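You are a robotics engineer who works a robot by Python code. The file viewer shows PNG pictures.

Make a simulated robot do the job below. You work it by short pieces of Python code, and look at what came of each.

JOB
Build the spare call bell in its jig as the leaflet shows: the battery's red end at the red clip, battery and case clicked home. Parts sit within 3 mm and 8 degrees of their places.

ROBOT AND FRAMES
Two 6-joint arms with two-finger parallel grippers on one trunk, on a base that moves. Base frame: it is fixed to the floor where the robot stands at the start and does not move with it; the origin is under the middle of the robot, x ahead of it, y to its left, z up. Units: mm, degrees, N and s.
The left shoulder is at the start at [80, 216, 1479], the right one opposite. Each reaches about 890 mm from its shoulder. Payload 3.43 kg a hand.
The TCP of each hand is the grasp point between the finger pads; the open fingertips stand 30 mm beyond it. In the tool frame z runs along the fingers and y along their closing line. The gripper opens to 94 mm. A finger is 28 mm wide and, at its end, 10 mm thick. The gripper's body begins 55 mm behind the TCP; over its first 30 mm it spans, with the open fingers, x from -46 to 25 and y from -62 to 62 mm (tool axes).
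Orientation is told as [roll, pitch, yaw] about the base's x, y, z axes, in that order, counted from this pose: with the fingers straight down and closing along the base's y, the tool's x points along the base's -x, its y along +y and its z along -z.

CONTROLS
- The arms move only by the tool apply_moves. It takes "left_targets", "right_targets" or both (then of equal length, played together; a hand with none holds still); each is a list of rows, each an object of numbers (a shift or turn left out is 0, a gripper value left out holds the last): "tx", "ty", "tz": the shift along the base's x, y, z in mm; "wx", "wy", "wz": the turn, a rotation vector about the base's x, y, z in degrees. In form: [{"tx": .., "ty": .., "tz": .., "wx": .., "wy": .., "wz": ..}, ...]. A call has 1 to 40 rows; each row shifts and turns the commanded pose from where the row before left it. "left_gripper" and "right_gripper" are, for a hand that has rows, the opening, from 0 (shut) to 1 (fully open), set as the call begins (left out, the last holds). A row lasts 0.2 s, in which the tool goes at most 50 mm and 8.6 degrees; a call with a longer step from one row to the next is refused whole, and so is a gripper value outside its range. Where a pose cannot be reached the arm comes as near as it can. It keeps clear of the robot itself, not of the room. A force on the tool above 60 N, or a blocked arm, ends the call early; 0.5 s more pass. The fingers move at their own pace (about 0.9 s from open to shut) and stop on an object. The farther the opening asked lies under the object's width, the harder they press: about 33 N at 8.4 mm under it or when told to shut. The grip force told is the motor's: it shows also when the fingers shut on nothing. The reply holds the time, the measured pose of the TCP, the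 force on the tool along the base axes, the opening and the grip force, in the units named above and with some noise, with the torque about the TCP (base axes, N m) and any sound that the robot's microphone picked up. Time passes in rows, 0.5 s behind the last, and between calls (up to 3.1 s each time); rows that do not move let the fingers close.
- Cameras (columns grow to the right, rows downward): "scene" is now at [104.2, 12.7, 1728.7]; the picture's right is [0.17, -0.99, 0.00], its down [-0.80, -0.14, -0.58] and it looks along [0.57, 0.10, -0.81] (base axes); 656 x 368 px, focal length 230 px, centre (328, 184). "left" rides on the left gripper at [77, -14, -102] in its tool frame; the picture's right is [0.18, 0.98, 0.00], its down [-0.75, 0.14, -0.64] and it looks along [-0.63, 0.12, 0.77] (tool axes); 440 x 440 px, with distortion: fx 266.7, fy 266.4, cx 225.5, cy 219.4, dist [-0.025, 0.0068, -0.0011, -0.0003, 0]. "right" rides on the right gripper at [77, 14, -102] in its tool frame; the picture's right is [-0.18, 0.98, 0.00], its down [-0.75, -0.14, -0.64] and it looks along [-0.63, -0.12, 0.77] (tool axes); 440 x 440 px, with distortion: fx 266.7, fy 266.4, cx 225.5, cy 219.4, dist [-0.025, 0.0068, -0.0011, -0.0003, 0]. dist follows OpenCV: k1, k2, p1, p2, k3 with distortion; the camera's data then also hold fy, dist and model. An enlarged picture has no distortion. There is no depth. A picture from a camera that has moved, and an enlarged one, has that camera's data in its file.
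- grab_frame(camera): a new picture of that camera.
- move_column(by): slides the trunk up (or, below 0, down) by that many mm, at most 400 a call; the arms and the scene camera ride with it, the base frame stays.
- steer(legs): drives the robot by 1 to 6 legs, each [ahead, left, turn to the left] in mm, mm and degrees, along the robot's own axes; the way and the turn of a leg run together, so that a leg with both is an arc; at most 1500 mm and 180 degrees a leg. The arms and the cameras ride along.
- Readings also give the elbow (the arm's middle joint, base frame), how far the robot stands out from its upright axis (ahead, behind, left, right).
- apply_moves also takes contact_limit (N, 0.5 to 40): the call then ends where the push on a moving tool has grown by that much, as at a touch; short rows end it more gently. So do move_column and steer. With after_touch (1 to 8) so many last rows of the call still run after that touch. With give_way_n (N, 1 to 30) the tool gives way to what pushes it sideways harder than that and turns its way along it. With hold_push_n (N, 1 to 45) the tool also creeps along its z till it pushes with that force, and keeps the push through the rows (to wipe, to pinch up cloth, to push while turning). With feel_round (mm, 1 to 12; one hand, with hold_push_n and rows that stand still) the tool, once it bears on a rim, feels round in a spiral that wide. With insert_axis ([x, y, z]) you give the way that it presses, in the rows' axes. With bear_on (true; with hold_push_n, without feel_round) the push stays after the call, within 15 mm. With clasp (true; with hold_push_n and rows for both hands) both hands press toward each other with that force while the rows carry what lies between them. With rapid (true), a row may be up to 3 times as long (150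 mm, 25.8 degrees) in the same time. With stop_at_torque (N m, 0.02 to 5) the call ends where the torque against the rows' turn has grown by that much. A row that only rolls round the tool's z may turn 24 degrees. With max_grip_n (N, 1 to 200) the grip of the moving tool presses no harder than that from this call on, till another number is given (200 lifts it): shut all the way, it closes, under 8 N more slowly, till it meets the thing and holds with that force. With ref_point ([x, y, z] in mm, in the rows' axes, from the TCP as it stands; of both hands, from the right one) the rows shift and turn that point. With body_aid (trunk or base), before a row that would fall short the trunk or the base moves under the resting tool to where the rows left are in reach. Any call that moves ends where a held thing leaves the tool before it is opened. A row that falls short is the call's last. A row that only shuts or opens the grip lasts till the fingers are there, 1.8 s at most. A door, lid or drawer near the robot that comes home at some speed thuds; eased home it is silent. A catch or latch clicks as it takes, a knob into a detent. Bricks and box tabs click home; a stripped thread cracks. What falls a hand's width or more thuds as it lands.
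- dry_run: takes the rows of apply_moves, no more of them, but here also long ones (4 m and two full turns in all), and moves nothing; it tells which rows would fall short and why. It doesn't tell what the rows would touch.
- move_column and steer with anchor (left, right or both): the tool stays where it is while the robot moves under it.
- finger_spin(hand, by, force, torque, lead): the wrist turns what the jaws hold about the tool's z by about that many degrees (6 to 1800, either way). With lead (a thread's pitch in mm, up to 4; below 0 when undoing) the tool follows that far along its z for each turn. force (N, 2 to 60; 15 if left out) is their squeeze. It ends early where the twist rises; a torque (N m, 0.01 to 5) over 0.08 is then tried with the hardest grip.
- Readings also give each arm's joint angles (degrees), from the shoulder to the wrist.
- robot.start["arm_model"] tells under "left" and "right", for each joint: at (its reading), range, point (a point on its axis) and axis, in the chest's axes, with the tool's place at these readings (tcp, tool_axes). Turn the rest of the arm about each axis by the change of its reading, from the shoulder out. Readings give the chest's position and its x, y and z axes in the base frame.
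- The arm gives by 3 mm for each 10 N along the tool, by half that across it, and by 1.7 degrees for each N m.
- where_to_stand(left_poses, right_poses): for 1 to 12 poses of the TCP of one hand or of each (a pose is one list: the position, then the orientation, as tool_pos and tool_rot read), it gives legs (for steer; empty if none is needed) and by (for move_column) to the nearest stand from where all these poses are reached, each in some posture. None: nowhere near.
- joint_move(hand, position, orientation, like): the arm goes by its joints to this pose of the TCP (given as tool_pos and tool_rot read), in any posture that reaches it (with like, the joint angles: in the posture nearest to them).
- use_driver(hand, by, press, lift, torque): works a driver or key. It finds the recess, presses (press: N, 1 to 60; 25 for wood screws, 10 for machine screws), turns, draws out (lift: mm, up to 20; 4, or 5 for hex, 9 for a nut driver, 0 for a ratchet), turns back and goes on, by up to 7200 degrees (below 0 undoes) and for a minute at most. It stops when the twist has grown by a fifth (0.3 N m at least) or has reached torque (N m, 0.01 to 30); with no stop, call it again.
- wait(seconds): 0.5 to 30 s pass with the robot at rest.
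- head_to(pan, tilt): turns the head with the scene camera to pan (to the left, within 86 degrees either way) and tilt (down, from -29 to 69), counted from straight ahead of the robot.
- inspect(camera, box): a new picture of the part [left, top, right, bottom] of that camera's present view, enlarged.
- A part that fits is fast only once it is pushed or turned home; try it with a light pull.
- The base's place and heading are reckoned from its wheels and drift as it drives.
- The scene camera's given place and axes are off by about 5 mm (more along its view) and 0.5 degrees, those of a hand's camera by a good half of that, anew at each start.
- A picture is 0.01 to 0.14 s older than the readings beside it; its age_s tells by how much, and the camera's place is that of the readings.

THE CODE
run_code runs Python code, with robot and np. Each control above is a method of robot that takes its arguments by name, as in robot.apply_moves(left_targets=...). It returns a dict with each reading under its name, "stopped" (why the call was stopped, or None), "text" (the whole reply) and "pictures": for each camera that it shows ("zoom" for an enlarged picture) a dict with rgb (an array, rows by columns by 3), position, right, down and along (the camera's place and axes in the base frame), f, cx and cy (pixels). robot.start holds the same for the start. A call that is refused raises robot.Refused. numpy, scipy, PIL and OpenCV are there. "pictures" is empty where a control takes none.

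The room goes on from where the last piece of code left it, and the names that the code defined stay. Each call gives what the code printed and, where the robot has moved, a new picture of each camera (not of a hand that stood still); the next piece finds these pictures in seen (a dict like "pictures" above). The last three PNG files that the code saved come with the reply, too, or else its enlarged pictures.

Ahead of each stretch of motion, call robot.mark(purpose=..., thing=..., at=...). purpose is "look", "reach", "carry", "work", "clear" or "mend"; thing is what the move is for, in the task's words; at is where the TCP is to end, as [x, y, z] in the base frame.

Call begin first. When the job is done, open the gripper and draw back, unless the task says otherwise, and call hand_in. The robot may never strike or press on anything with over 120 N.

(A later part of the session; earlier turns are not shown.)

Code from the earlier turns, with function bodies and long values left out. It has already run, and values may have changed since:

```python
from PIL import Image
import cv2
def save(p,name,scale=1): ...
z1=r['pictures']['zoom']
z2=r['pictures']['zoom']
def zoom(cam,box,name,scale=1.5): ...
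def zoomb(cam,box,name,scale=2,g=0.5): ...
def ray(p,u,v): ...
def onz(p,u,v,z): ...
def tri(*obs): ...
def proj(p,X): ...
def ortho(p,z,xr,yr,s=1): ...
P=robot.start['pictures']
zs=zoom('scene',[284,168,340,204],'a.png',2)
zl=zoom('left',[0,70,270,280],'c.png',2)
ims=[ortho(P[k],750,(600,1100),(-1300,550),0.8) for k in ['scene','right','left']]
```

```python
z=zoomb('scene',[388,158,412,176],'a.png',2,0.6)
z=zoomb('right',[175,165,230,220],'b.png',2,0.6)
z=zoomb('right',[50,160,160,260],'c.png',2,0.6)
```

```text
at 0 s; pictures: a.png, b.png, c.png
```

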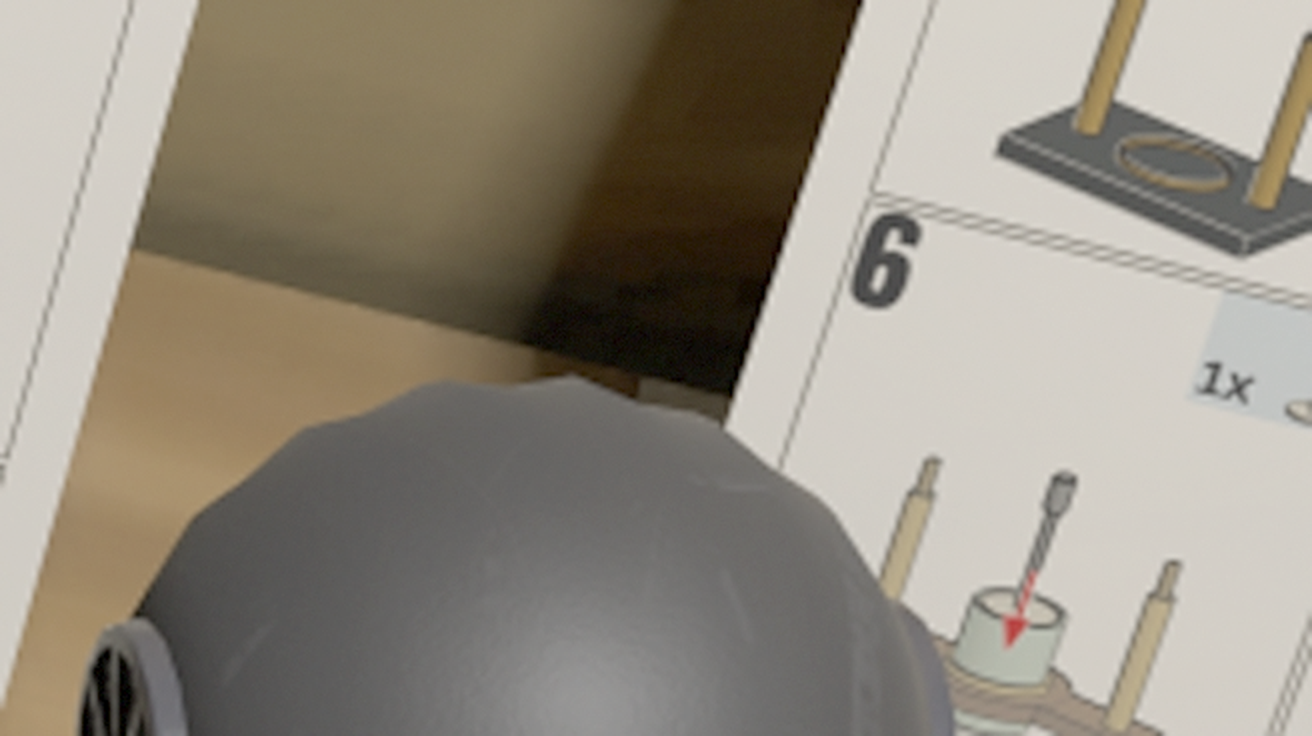

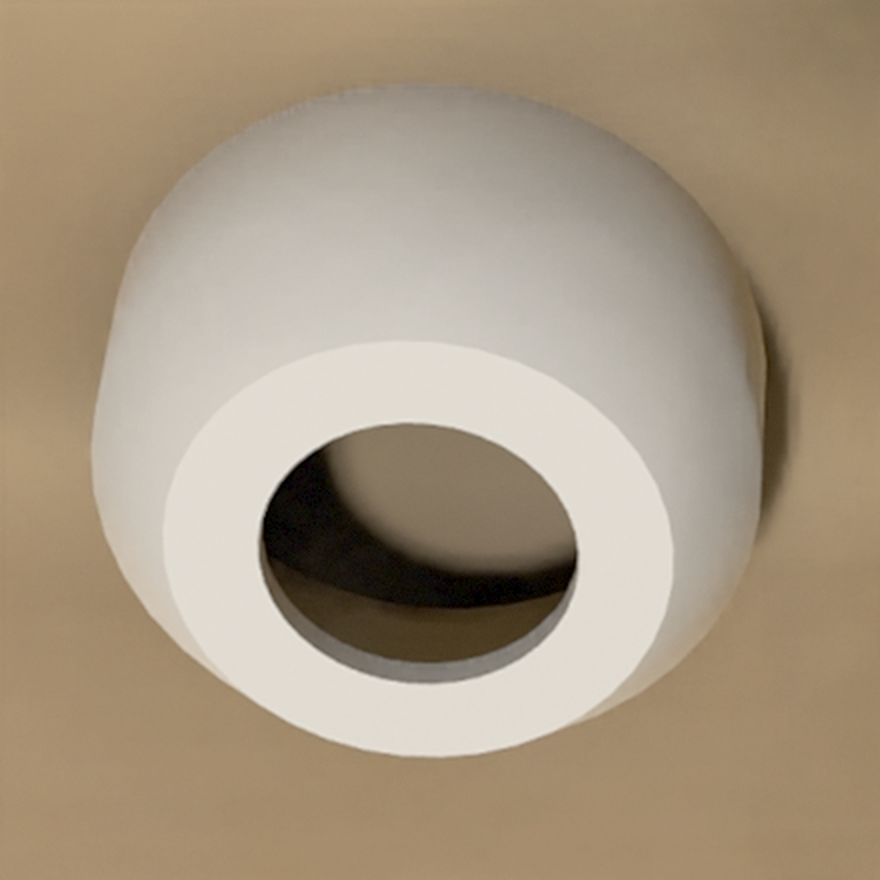

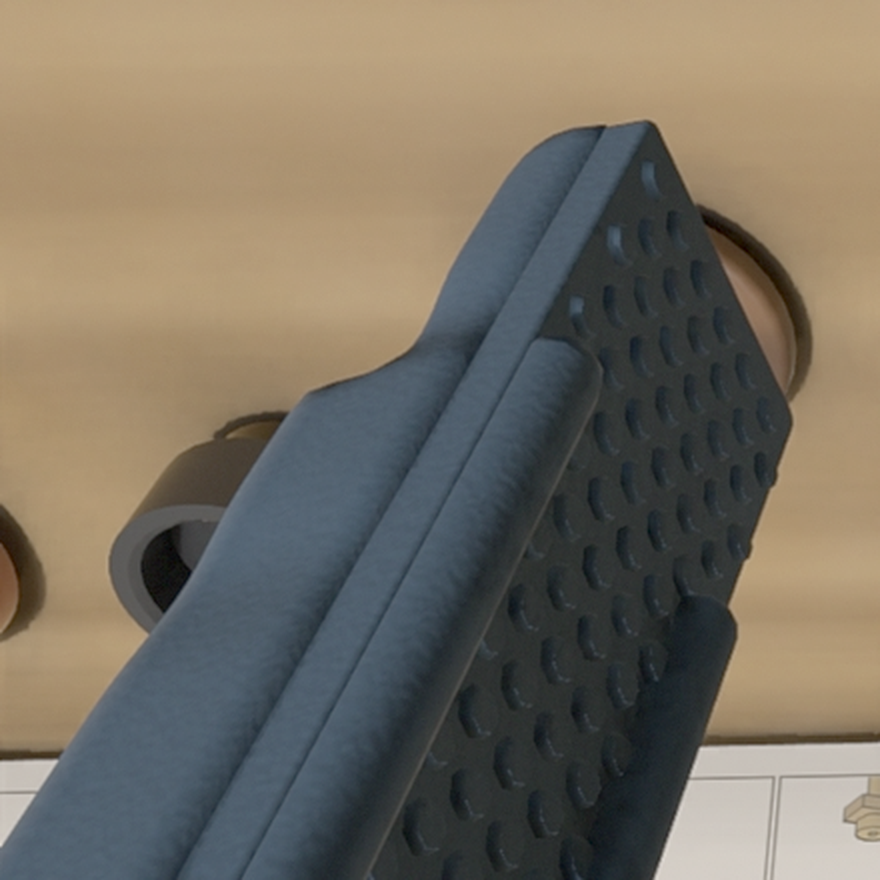

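```python
z=zoomb('scene',[480,190,560,260],'a.png',2,0.7)
z=zoomb('scene',[540,198,640,254],'b.png',2,0.7)
z=zoomb('scene',[550,235,656,315],'c.png',2,0.7)
```

```text
at 0 s; pictures: a.png, b.png, c.png
```

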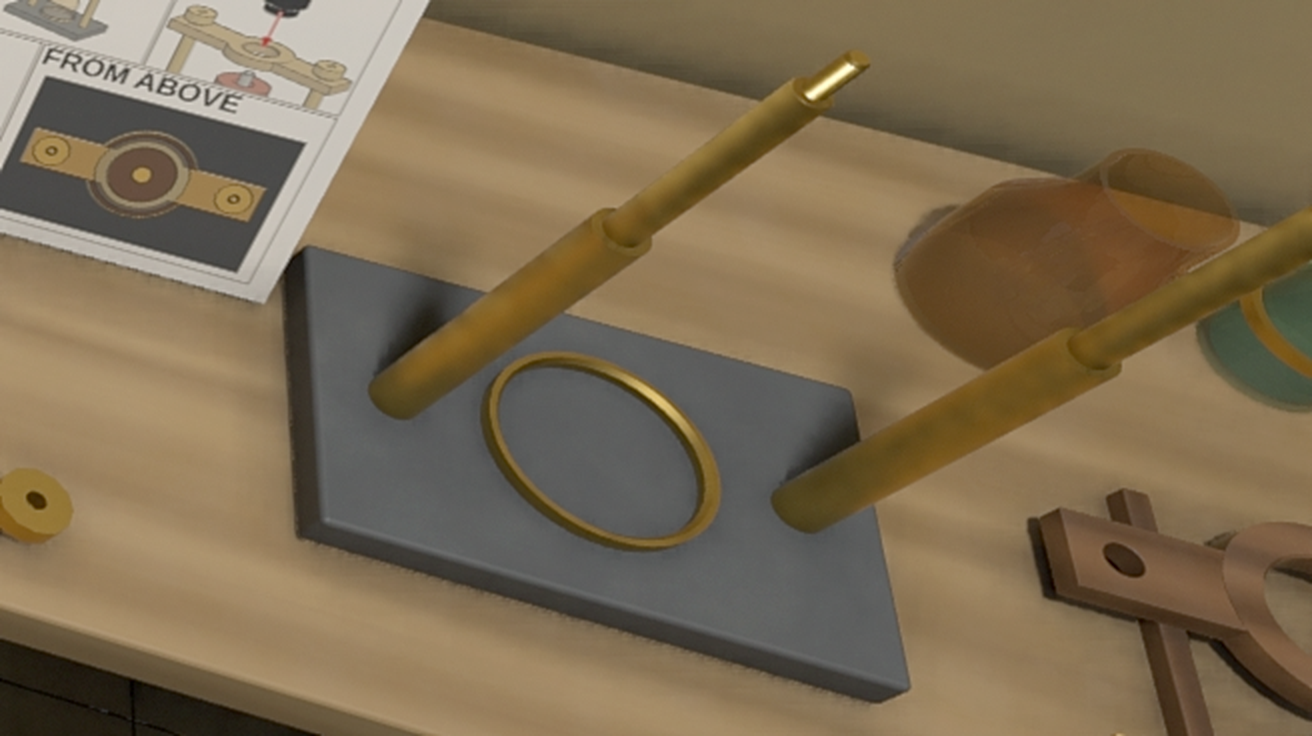

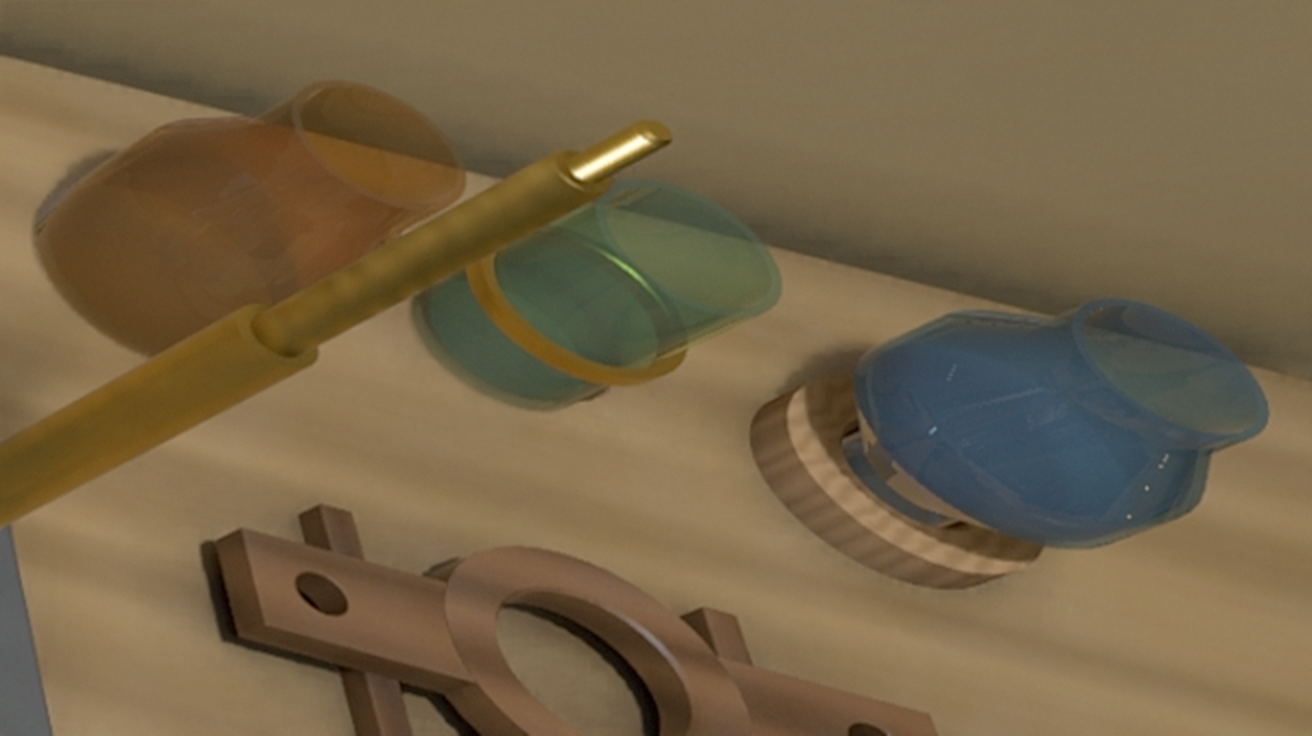

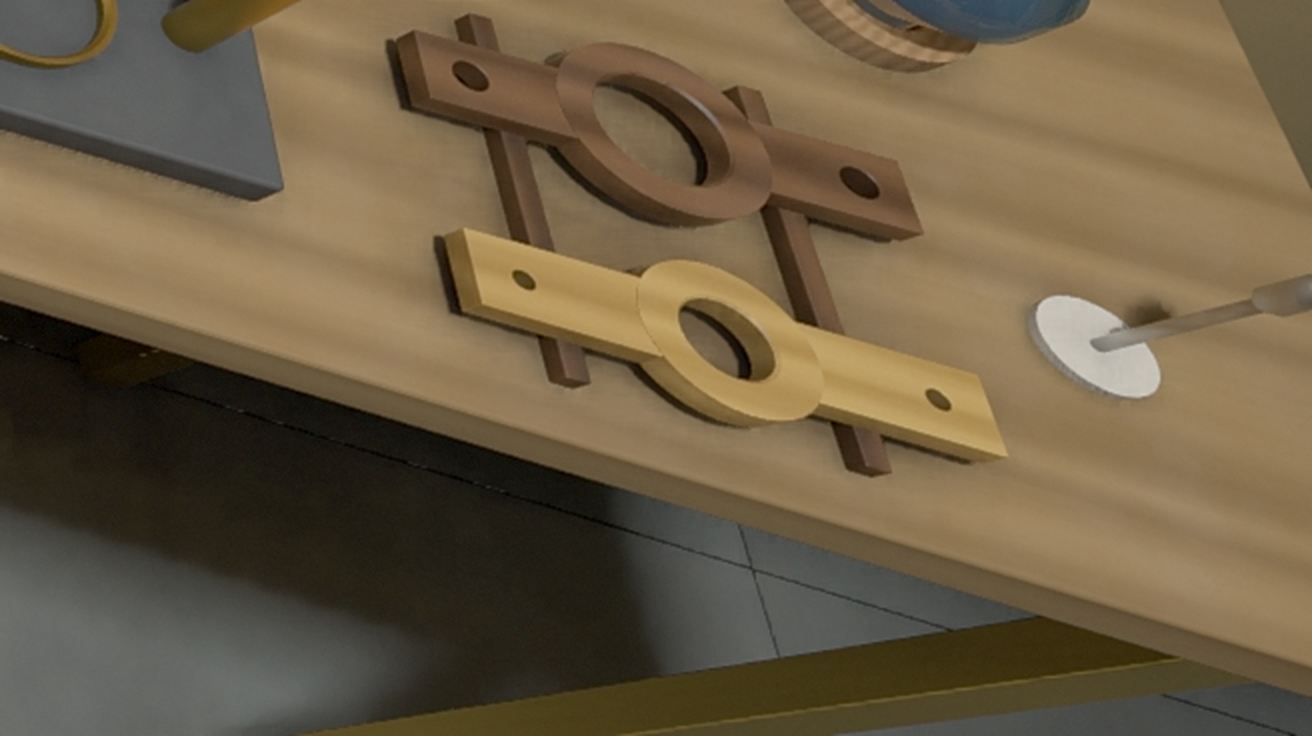

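```python
from scipy.optimize import least_squares
from scipy.spatial.transform import Rotation as Rot
c=[(157,28),(519,106),(131,263)]
BL=onz(z1,131,263,752); BR=onz(z2,536,207,752)
zb=zoom('scene',[335,185,395,225],'a.png',2)
BR=onz(zb,806/2,184/2,752)
print(BL,BR,np.degrees(np.arctan2(*(BL-BR)[[1,0]])))
e=(BL-BR)/np.linalg.norm(BL-BR)
o,d=ray(z1,157,28); t=((BL-o)@e)/(d@e); TL=o+t*d; print('TL',TL, np.degrees(np.arctan2(TL[2]-BL[2],np.linalg.norm((TL-BL)[:2]))))
print('TR',onz(z1,519,106,TL[2]))
for uv in [(329,311),(458,304),(475,418),(344,428)]: print(onz(zb,uv[0]/2,uv[1]/2,750))
print('jig',onz(zs,838/2,424/2,770),onz(zs,640/2,424/2,770),onz(zs,1037/2,424/2,770))
zr=zoom('right',[160,120,340,280],'b.png',2)
print('case',onz(zr,201/2,437/2,785))
print(tri((zb,806/2,184/2),(zr,446/2,590/2)))
print(robot.start['arm_model'])
```

```text
[825.37 299.83 752.  ] [ 764.28 -105.84  752.  ] 81.43541952331282
TL [ 972.76  277.64 1010.57] 60.03944774554103
TR [ 912.06 -134.88 1010.57]
[703.16  18.27 750.  ]
[711.19 -15.75 750.  ]
[676.86 -23.8  750.  ]
[668.02  10.02 750.  ]
jig [745.53 158.52 770.  ] [737.31 206.72 770.  ] [753.8  110.07 770.  ]
case [ 665.75 -168.62  785.  ]
(array([ 777.55, -110.48,  734.47]), [2.69, 2.69])
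{'left': {'at': [14.36, 27.38, 0.0, 87.3, 0.0, -114.68, -14.35], 'range': [[-107.0, 107.0], [-66.0, 124.0], [0.0, 0.0], [2.0, 147.0], [-164.0, 164.0], [-115.0, 115.0], [-172.0, 172.0]], 'point': [[79.6, 215.5, 102.1], [79.6, 215.6, 0.2], [128.1, 228.0, -96.3], [273.0, 265.0, -304.5], [377.4, 291.8, -295.7], [567.5, 340.4, -205.5], [567.5, 340.4, -275.5]], 'axis': [[-0.0003, -0.0001, 1.0], [0.2479, -0.9688, 0.0], [0.0, 0.0, 0.0], [0.2479, -0.9688, 0.0], [-0.8802, -0.2253, -0.4178], [0.248, -0.9688, 0.0], [-0.0003, -0.0001, 1.0]], 'slides': [False, False, False, False, False, False, False], 'tcp': [567.5, 340.4, -410.5], 'tool_axes': [[-1.0, 0.0, -0.0003], [0.0, 1.0, 0.0001], [0.0003, 0.0001, -1.0]]}, 'right': {'at': [-11.93, 20.61, 0.0, 79.24, 0.0, -99.85, 11.93], 'range': [[-107.0, 107.0], [-66.0, 124.0], [0.0, 0.0], [2.0, 147.0], [-164.0, 164.0], [-115.0, 115.0], [-172.0, 172.0]], 'point': [[79.6, -215.7, 102.1], [79.6, -215.7, 0.2], [117.1, -207.8, -101.5], [238.4, -182.2, -326.0], [342.6, -160.2, -345.0], [550.7, -116.2, -308.0], [550.7, -116.2, -378.0]], 'axis': [[0.0003, 0.0001, -1.0], [0.2067, -0.9784, 0.0], [0.0, 0.0, 0.0], [0.2067, -0.9784, 0.0], [0.9639, 0.2036, 0.1714], [0.2067, -0.9784, 0.0001], [0.0003, 0.0, -1.0]], 'slides': [False, False, False, False, False, False, False], 'tcp': [550.8, -116.2, -513.0], 'tool_axes': [[-1.0, -0.0001, -0.0003], [-0.0001, 1.0, 0.0], [0.0003, 0.0, -1.0]]}}
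at 0 s; pictures: a.png, b.png
```

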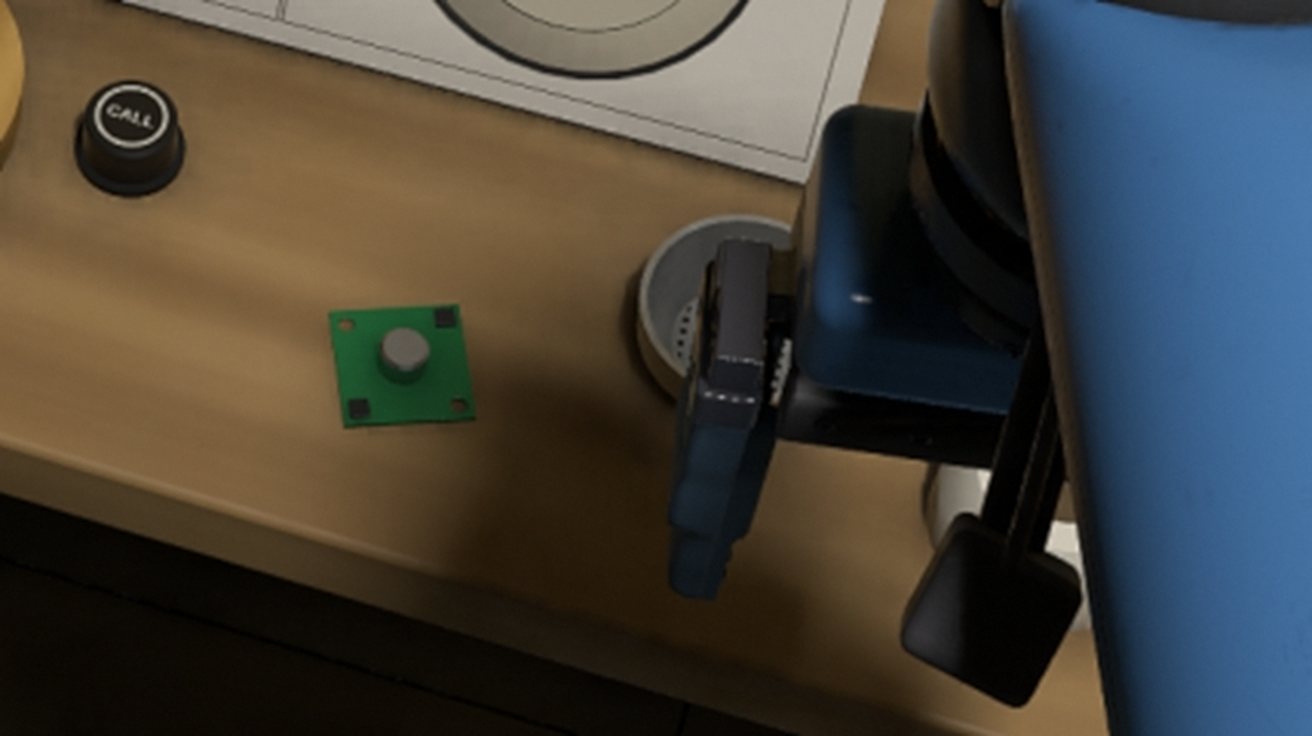

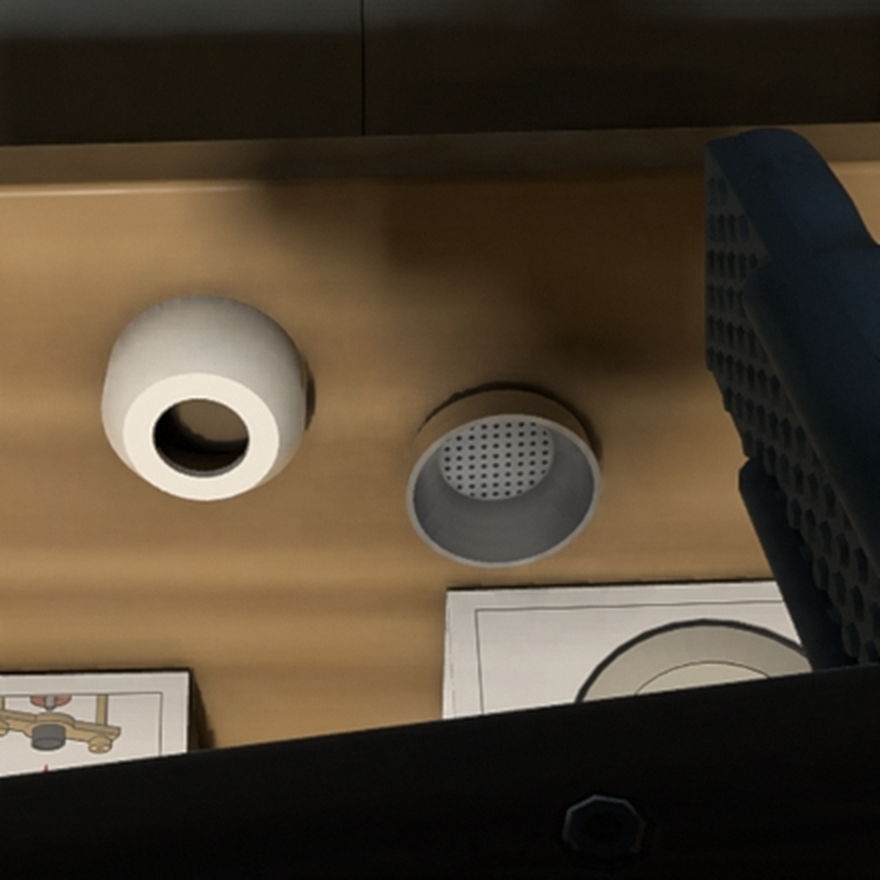

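```python
robot.mark(purpose='look',thing='battery',at=[551.6,-116.2,964.8])
r=robot.head_to(pan=-35,tilt=52)
print(r['text'])
```

```text
t: 1.5
left_tool_pos: [567.9, 341.6, 1068.0]
left_tool_rot: [0.0, -0.1, 0.0]
left_ft_force: [0.4, -0.4, 1.1]
left_moment: [0.01, 0.0, 0.01]
left_gripper_width: 93.7
left_grasp_force: 0.2
left_joint angles: [14.4, 27.4, 0.0, 87.3, 0.0, -114.7, -14.4]
left_elbow: [274.0, 262.7, 1172.8]
right_tool_pos: [551.6, -116.2, 964.8]
right_tool_rot: [0.0, 0.1, -0.1]
right_ft_force: [0.9, -0.5, 0.0]
right_moment: [-0.01, 0.02, 0.01]
right_gripper_width: 93.9
right_grasp_force: 0.2
right_joint angles: [-11.9, 20.6, 0.0, 79.2, 0.0, -99.9, 11.9]
right_elbow: [238.9, -183.7, 1151.2]
trunk travel left (down, up): [-811.0, 29.0]
robot x, y, heading: [-1.8, -1.7, -0.1]
stands out: [616.0, 332.0, 403.0, 304.0]
chest position: [1.8, 0.3, 1480.3]
chest axes: [[1.0, 0.0, -0.0003], [0.0, 1.0, 0.0], [0.0003, 0.0, 1.0]]
head pan, tilt: [-35.0, 52.0]
at 2 s; pictures: scene
```

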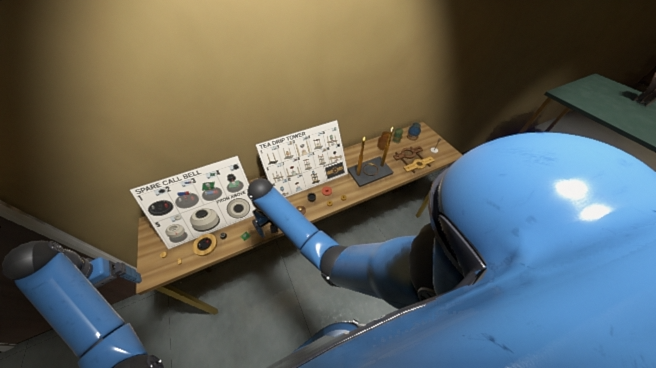

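```python
S1=seen['scene']
z=zoomb('scene',[270,175,350,225],'a.png',2,0.7)
z=zoomb('scene',[370,115,470,180],'b.png',2,0.7)
z=zoomb('scene',[530,60,656,150],'c.png',2,0.6)
```

```text
at 2 s; pictures: a.png, b.png, c.png
```

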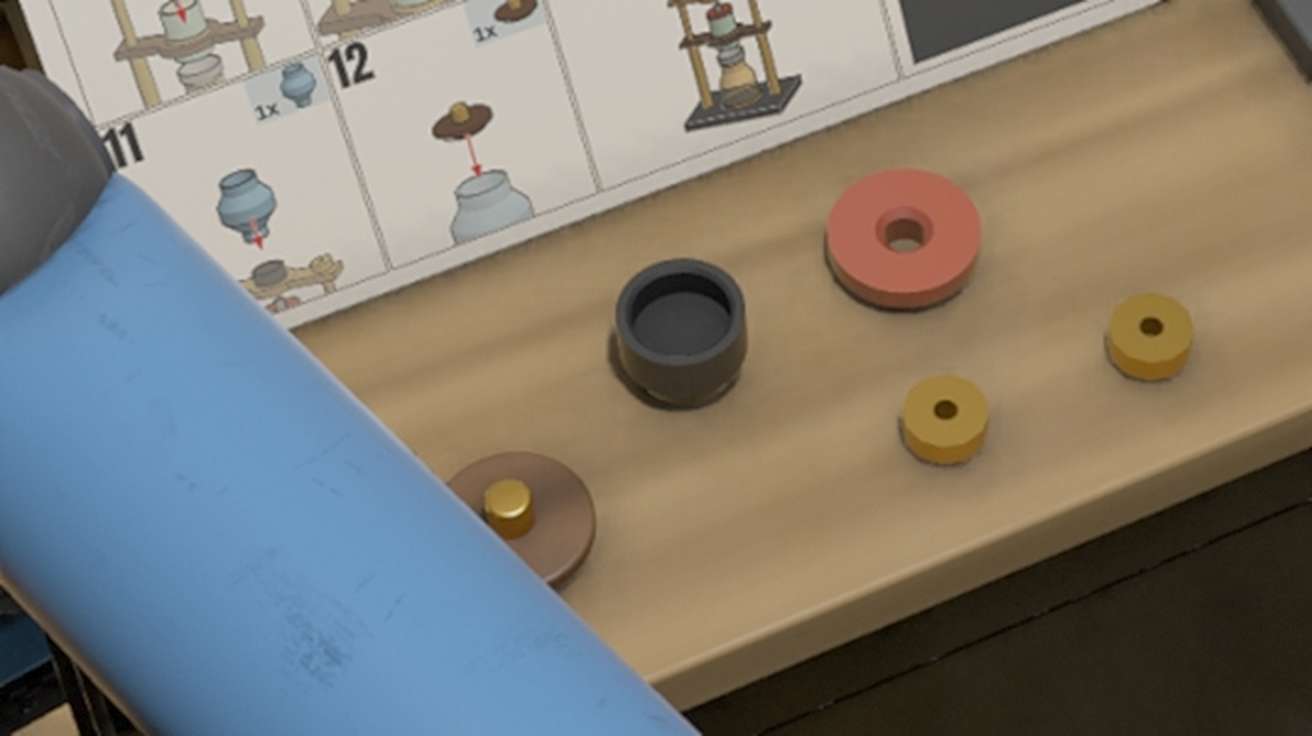

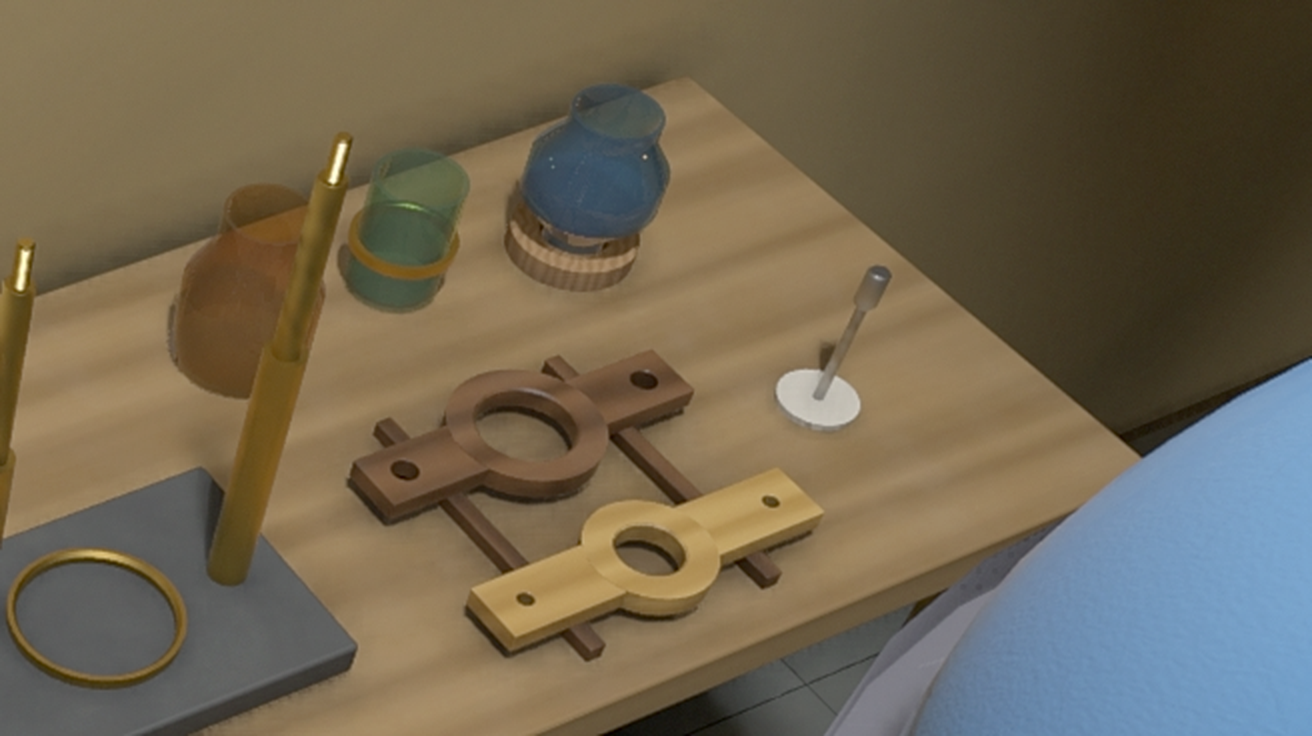

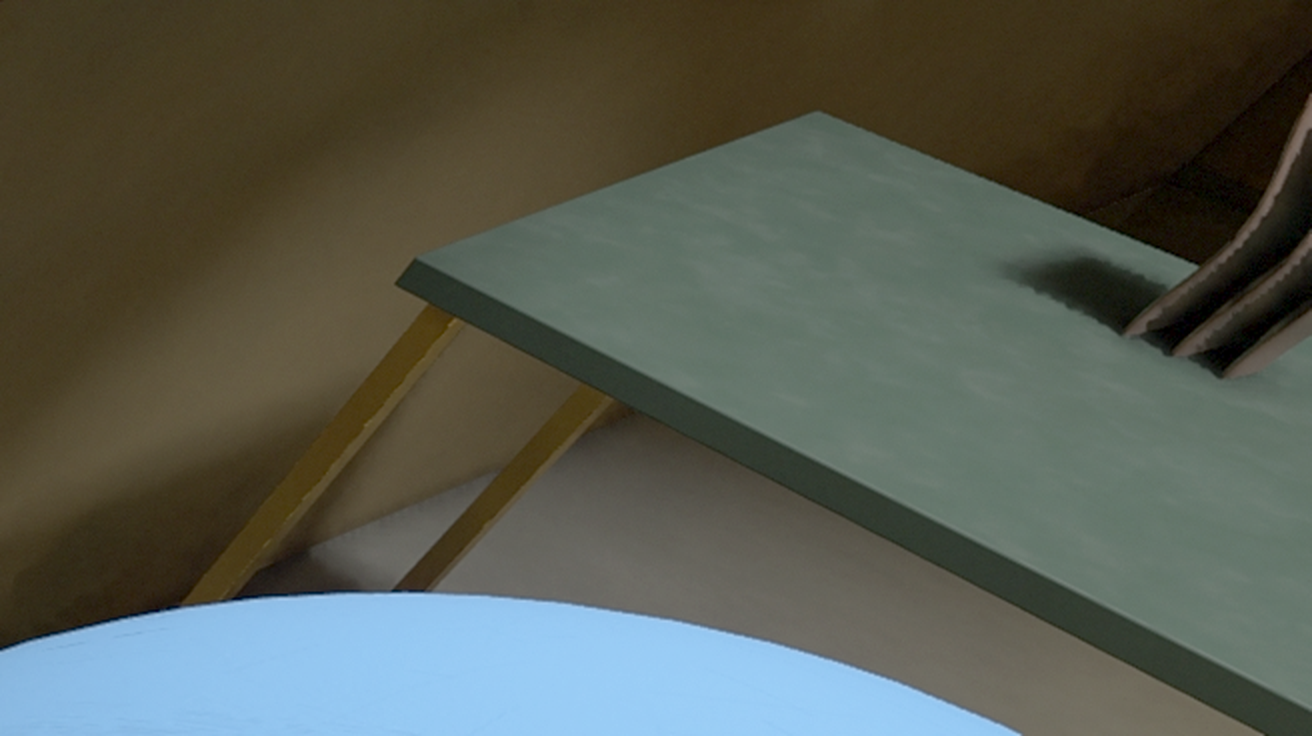

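```python
za=zoomb('scene',[215,190,295,255],'a.png',2,0.7)
zb2=zoomb('scene',[130,210,230,295],'b.png',2,0.7)
z=zoomb('scene',[150,220,350,350],'c.png',2,0.45)
```

```text
at 2 s; pictures: a.png, b.png, c.png
```

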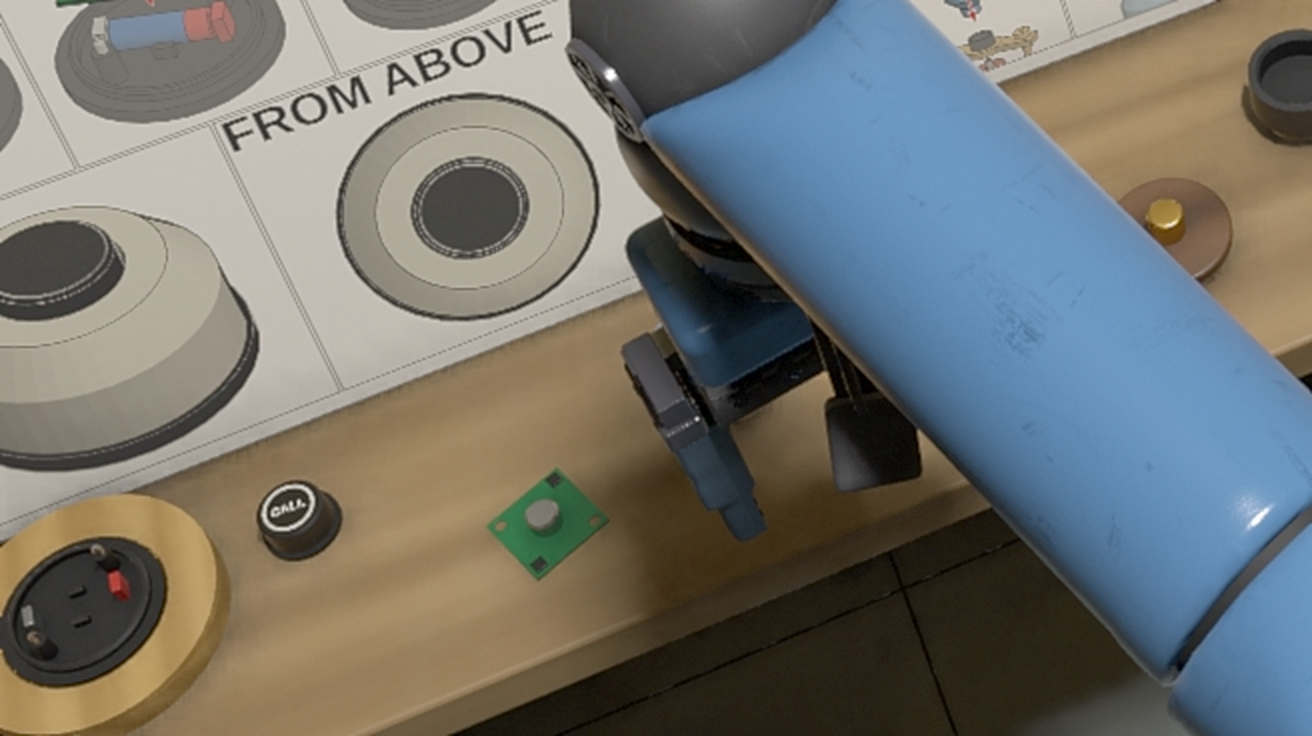

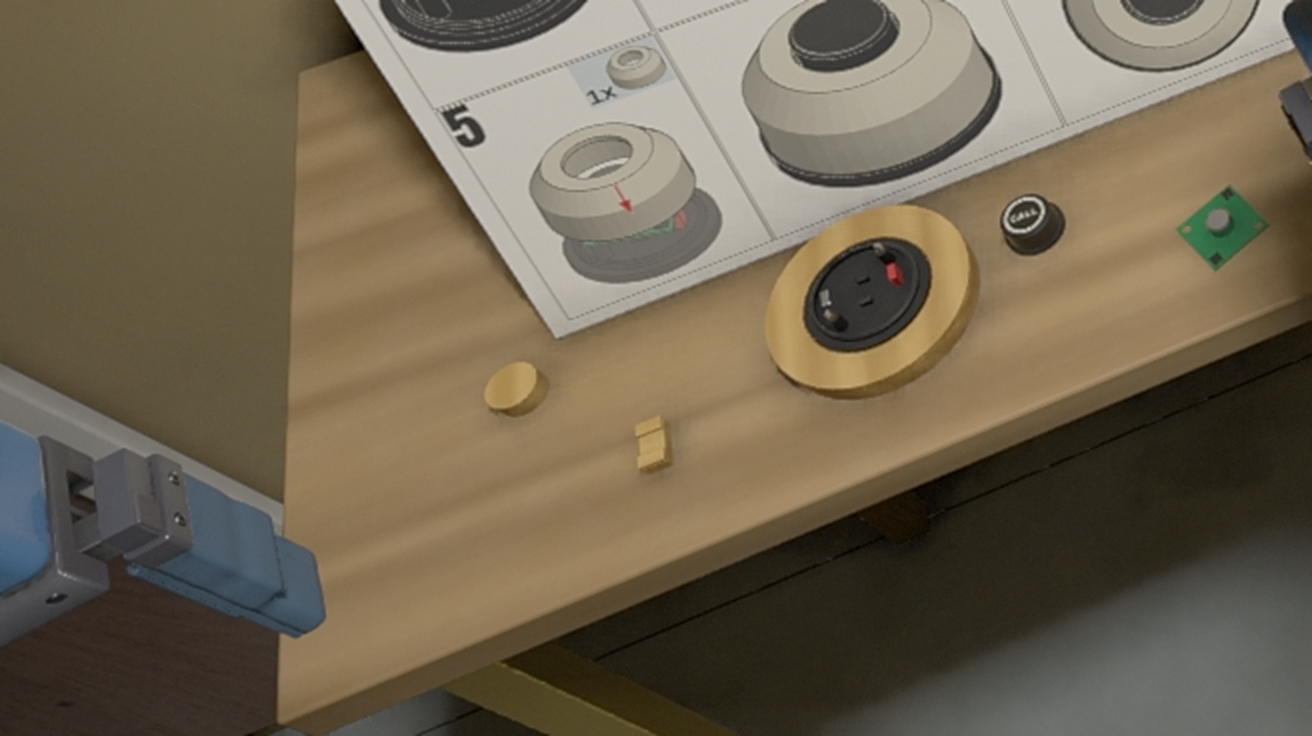

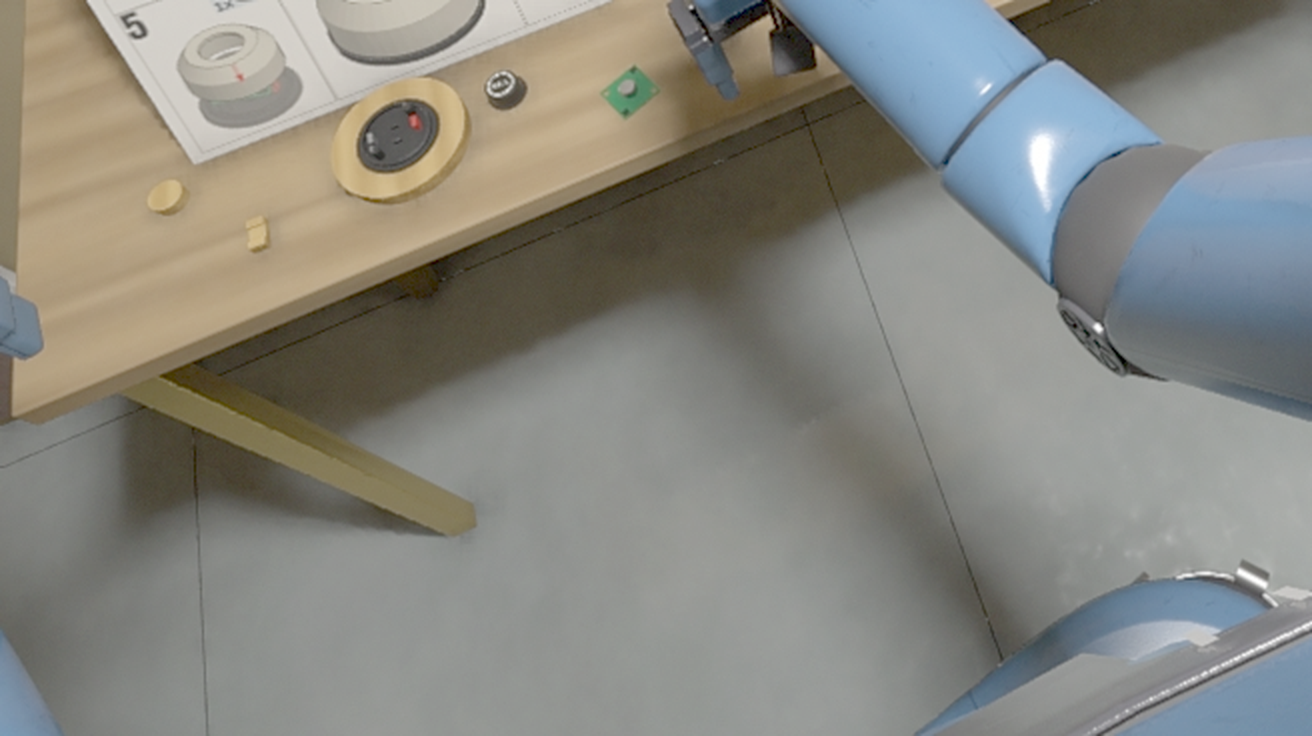

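```python
robot.mark(purpose='look',thing='battery',at=[551.6,-116.2,964.8])
r=robot.head_to(pan=-86,tilt=32)
S2=robot.grab_frame(camera='scene')['pictures']['scene']
save({'rgb':(255*(S2['rgb']/255.)**0.6).astype(np.uint8)},'a.png',2)
```

```text
at 3 s; pictures: scene, a.png
```

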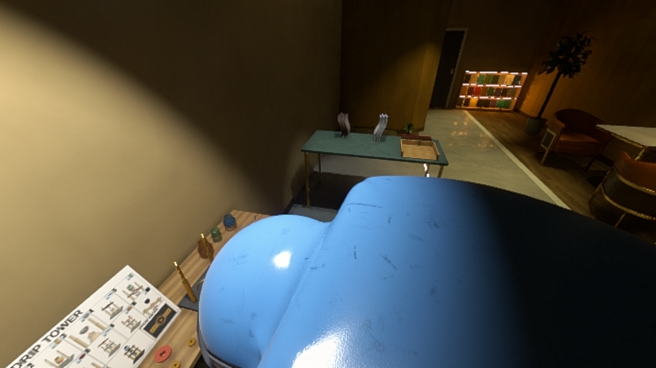

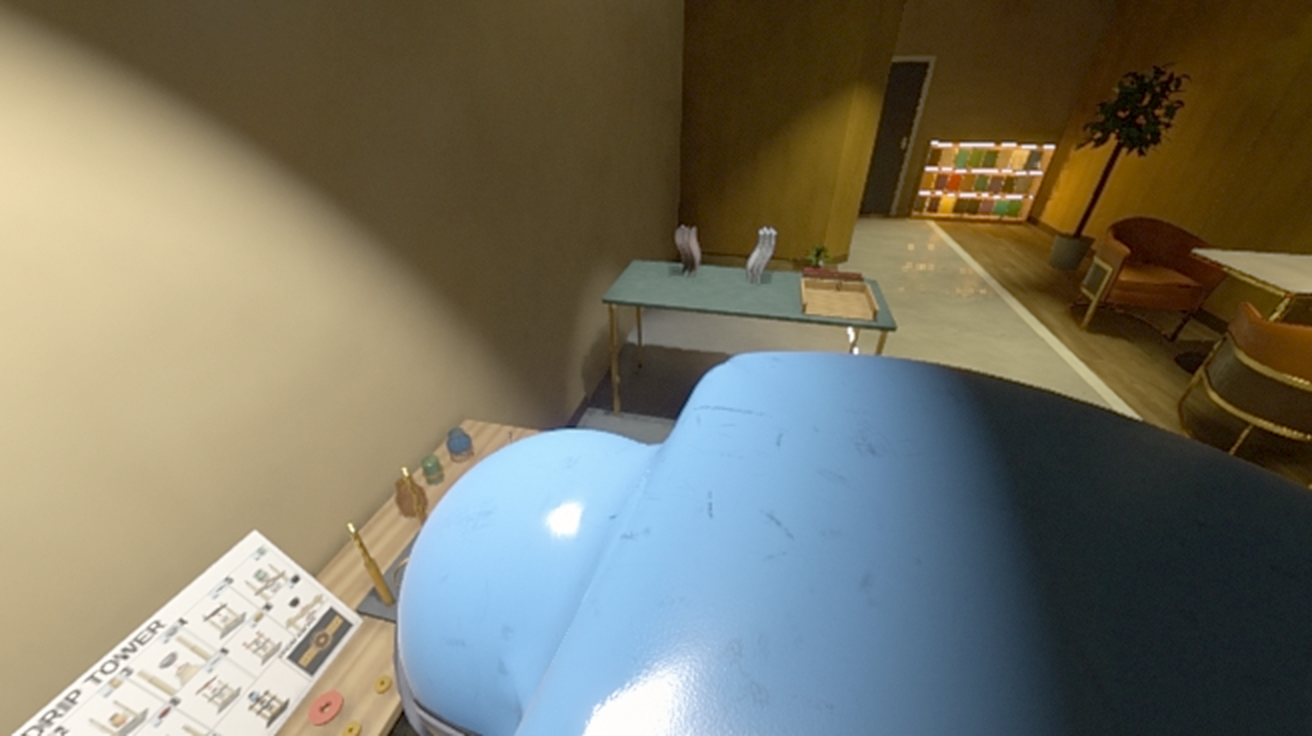

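```python
z=zoomb('scene',[385,118,455,168],'a.png',2,0.7)
z=zoomb('scene',[298,108,398,168],'b.png',2,0.7)
z=zoomb('scene',[530,90,656,200],'c.png',2,0.6)
```

```text
at 3 s; pictures: a.png, b.png, c.png
```

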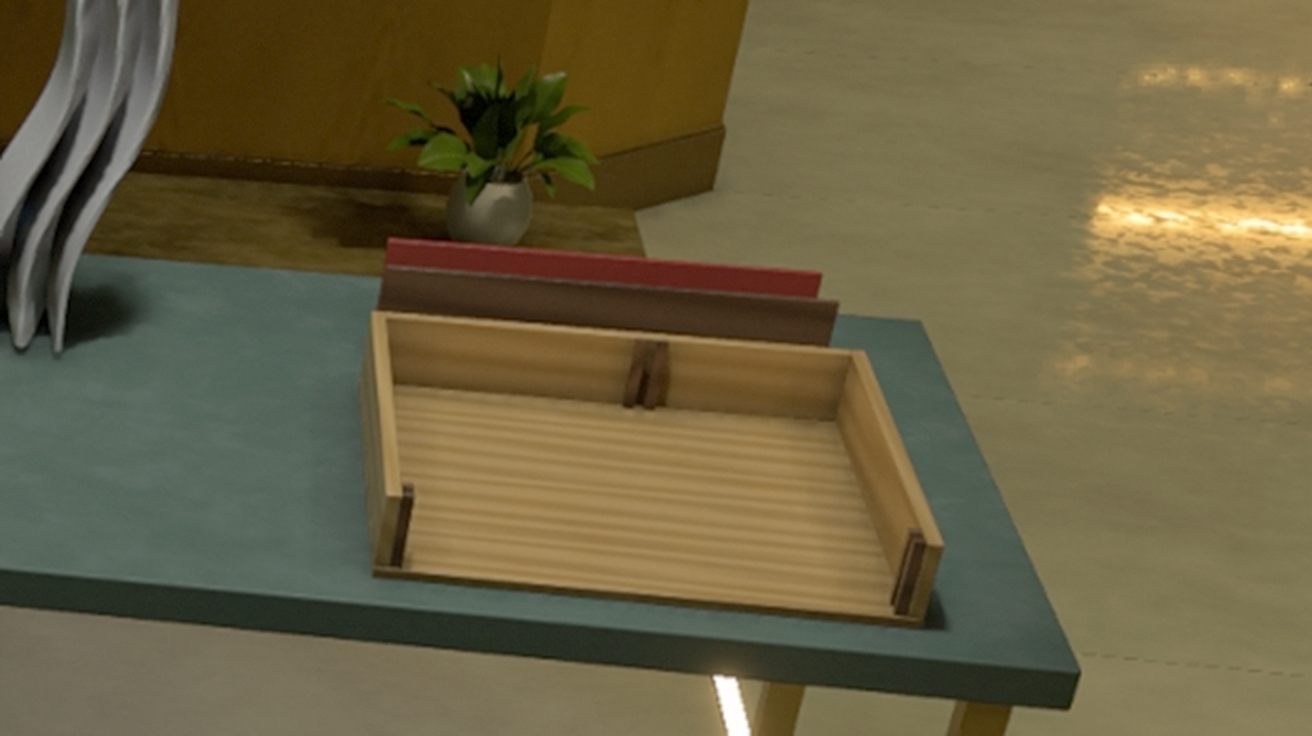

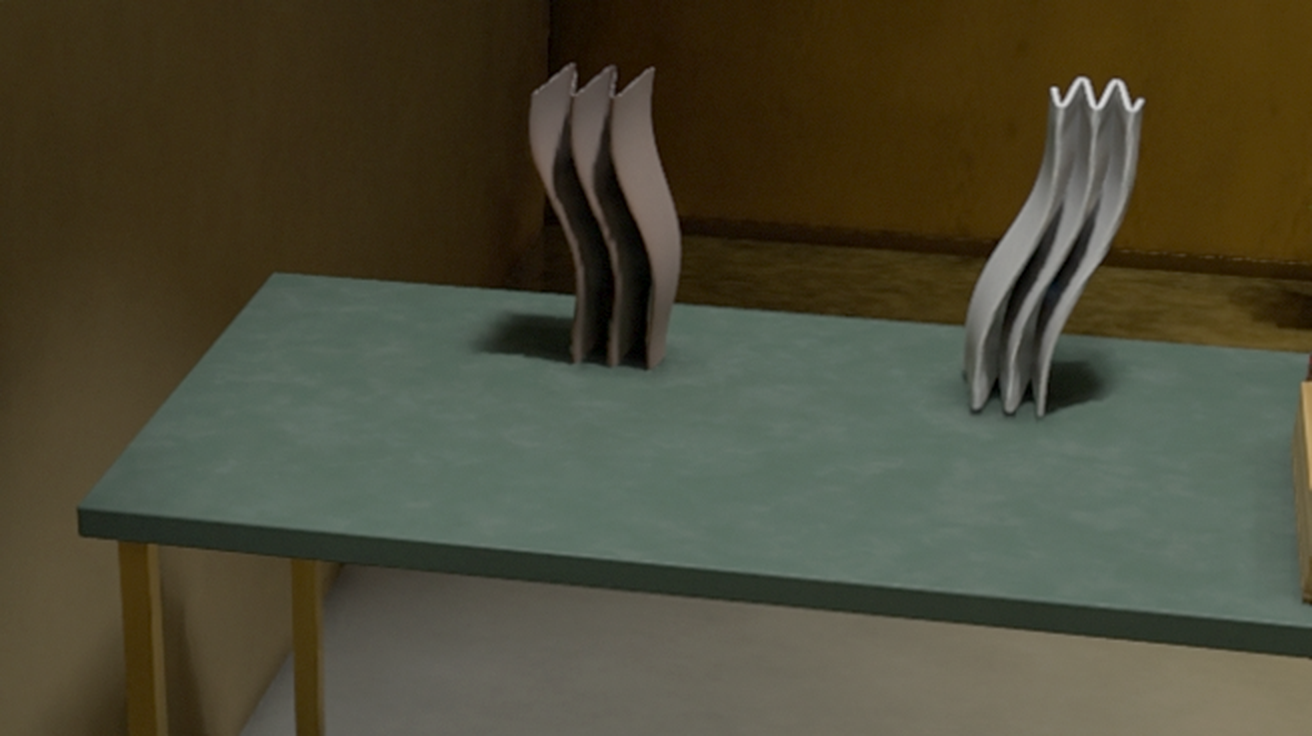

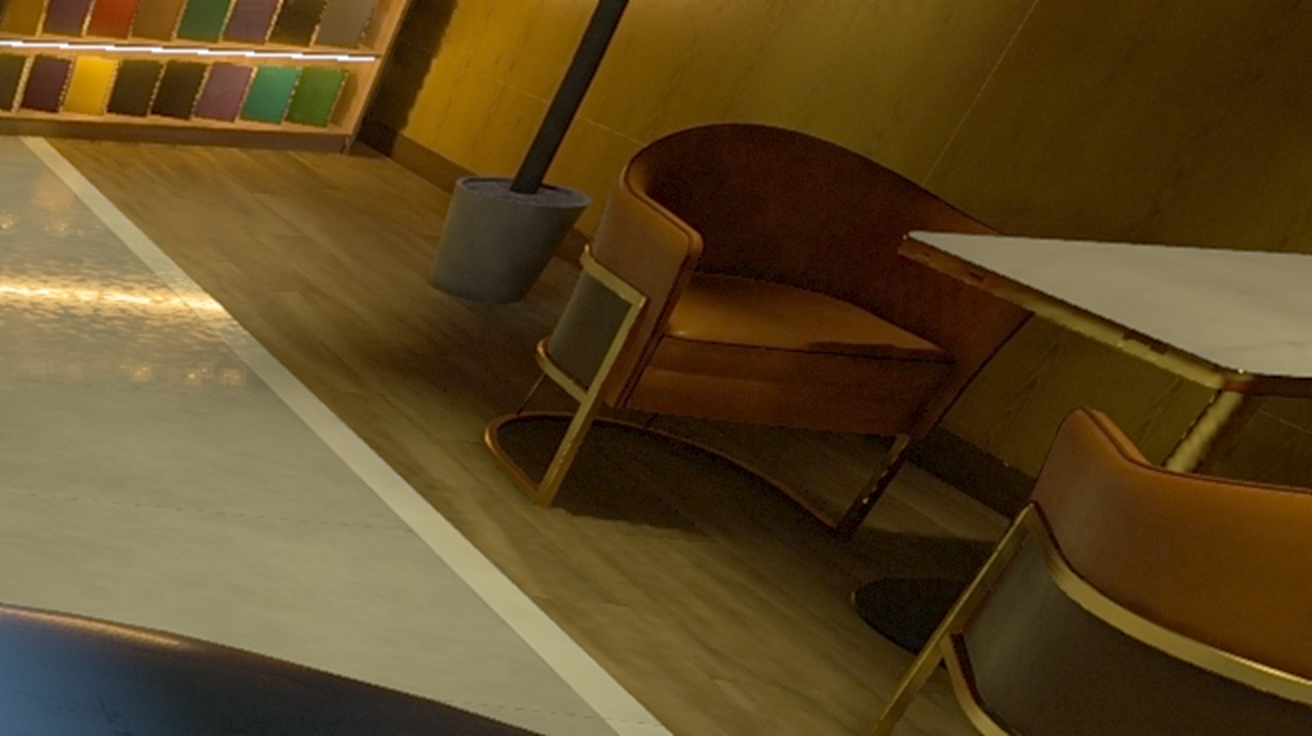

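```python
robot.mark(purpose='look',thing='battery',at=[551.6,-116.2,964.8])
r=robot.head_to(pan=48,tilt=52)
S3=robot.grab_frame(camera='scene')['pictures']['scene']
save({'rgb':(255*(S3['rgb']/255.)**0.6).astype(np.uint8)},'a.png',2)
def zat(cam,X,half,name,g=0.7,scale=2):
    p=robot.grab_frame(camera=cam)['pictures'][cam]
    u,v=proj(p,X);H,W=p['rgb'].shape[:2]
    hv=half*H/W
    u=min(max(u,half),W-half);v=min(max(v,hv),H-hv)
    return zoomb(cam,[float(u-half),float(v-hv),float(u+half),float(v+hv)],name,scale,g)
zc=zat('scene',[730,-100,750],55,'b.png')
zd=zat('scene',[760,160,750],55,'c.png')
```

```text
at 6 s; pictures: scene, a.png, b.png, c.png
```

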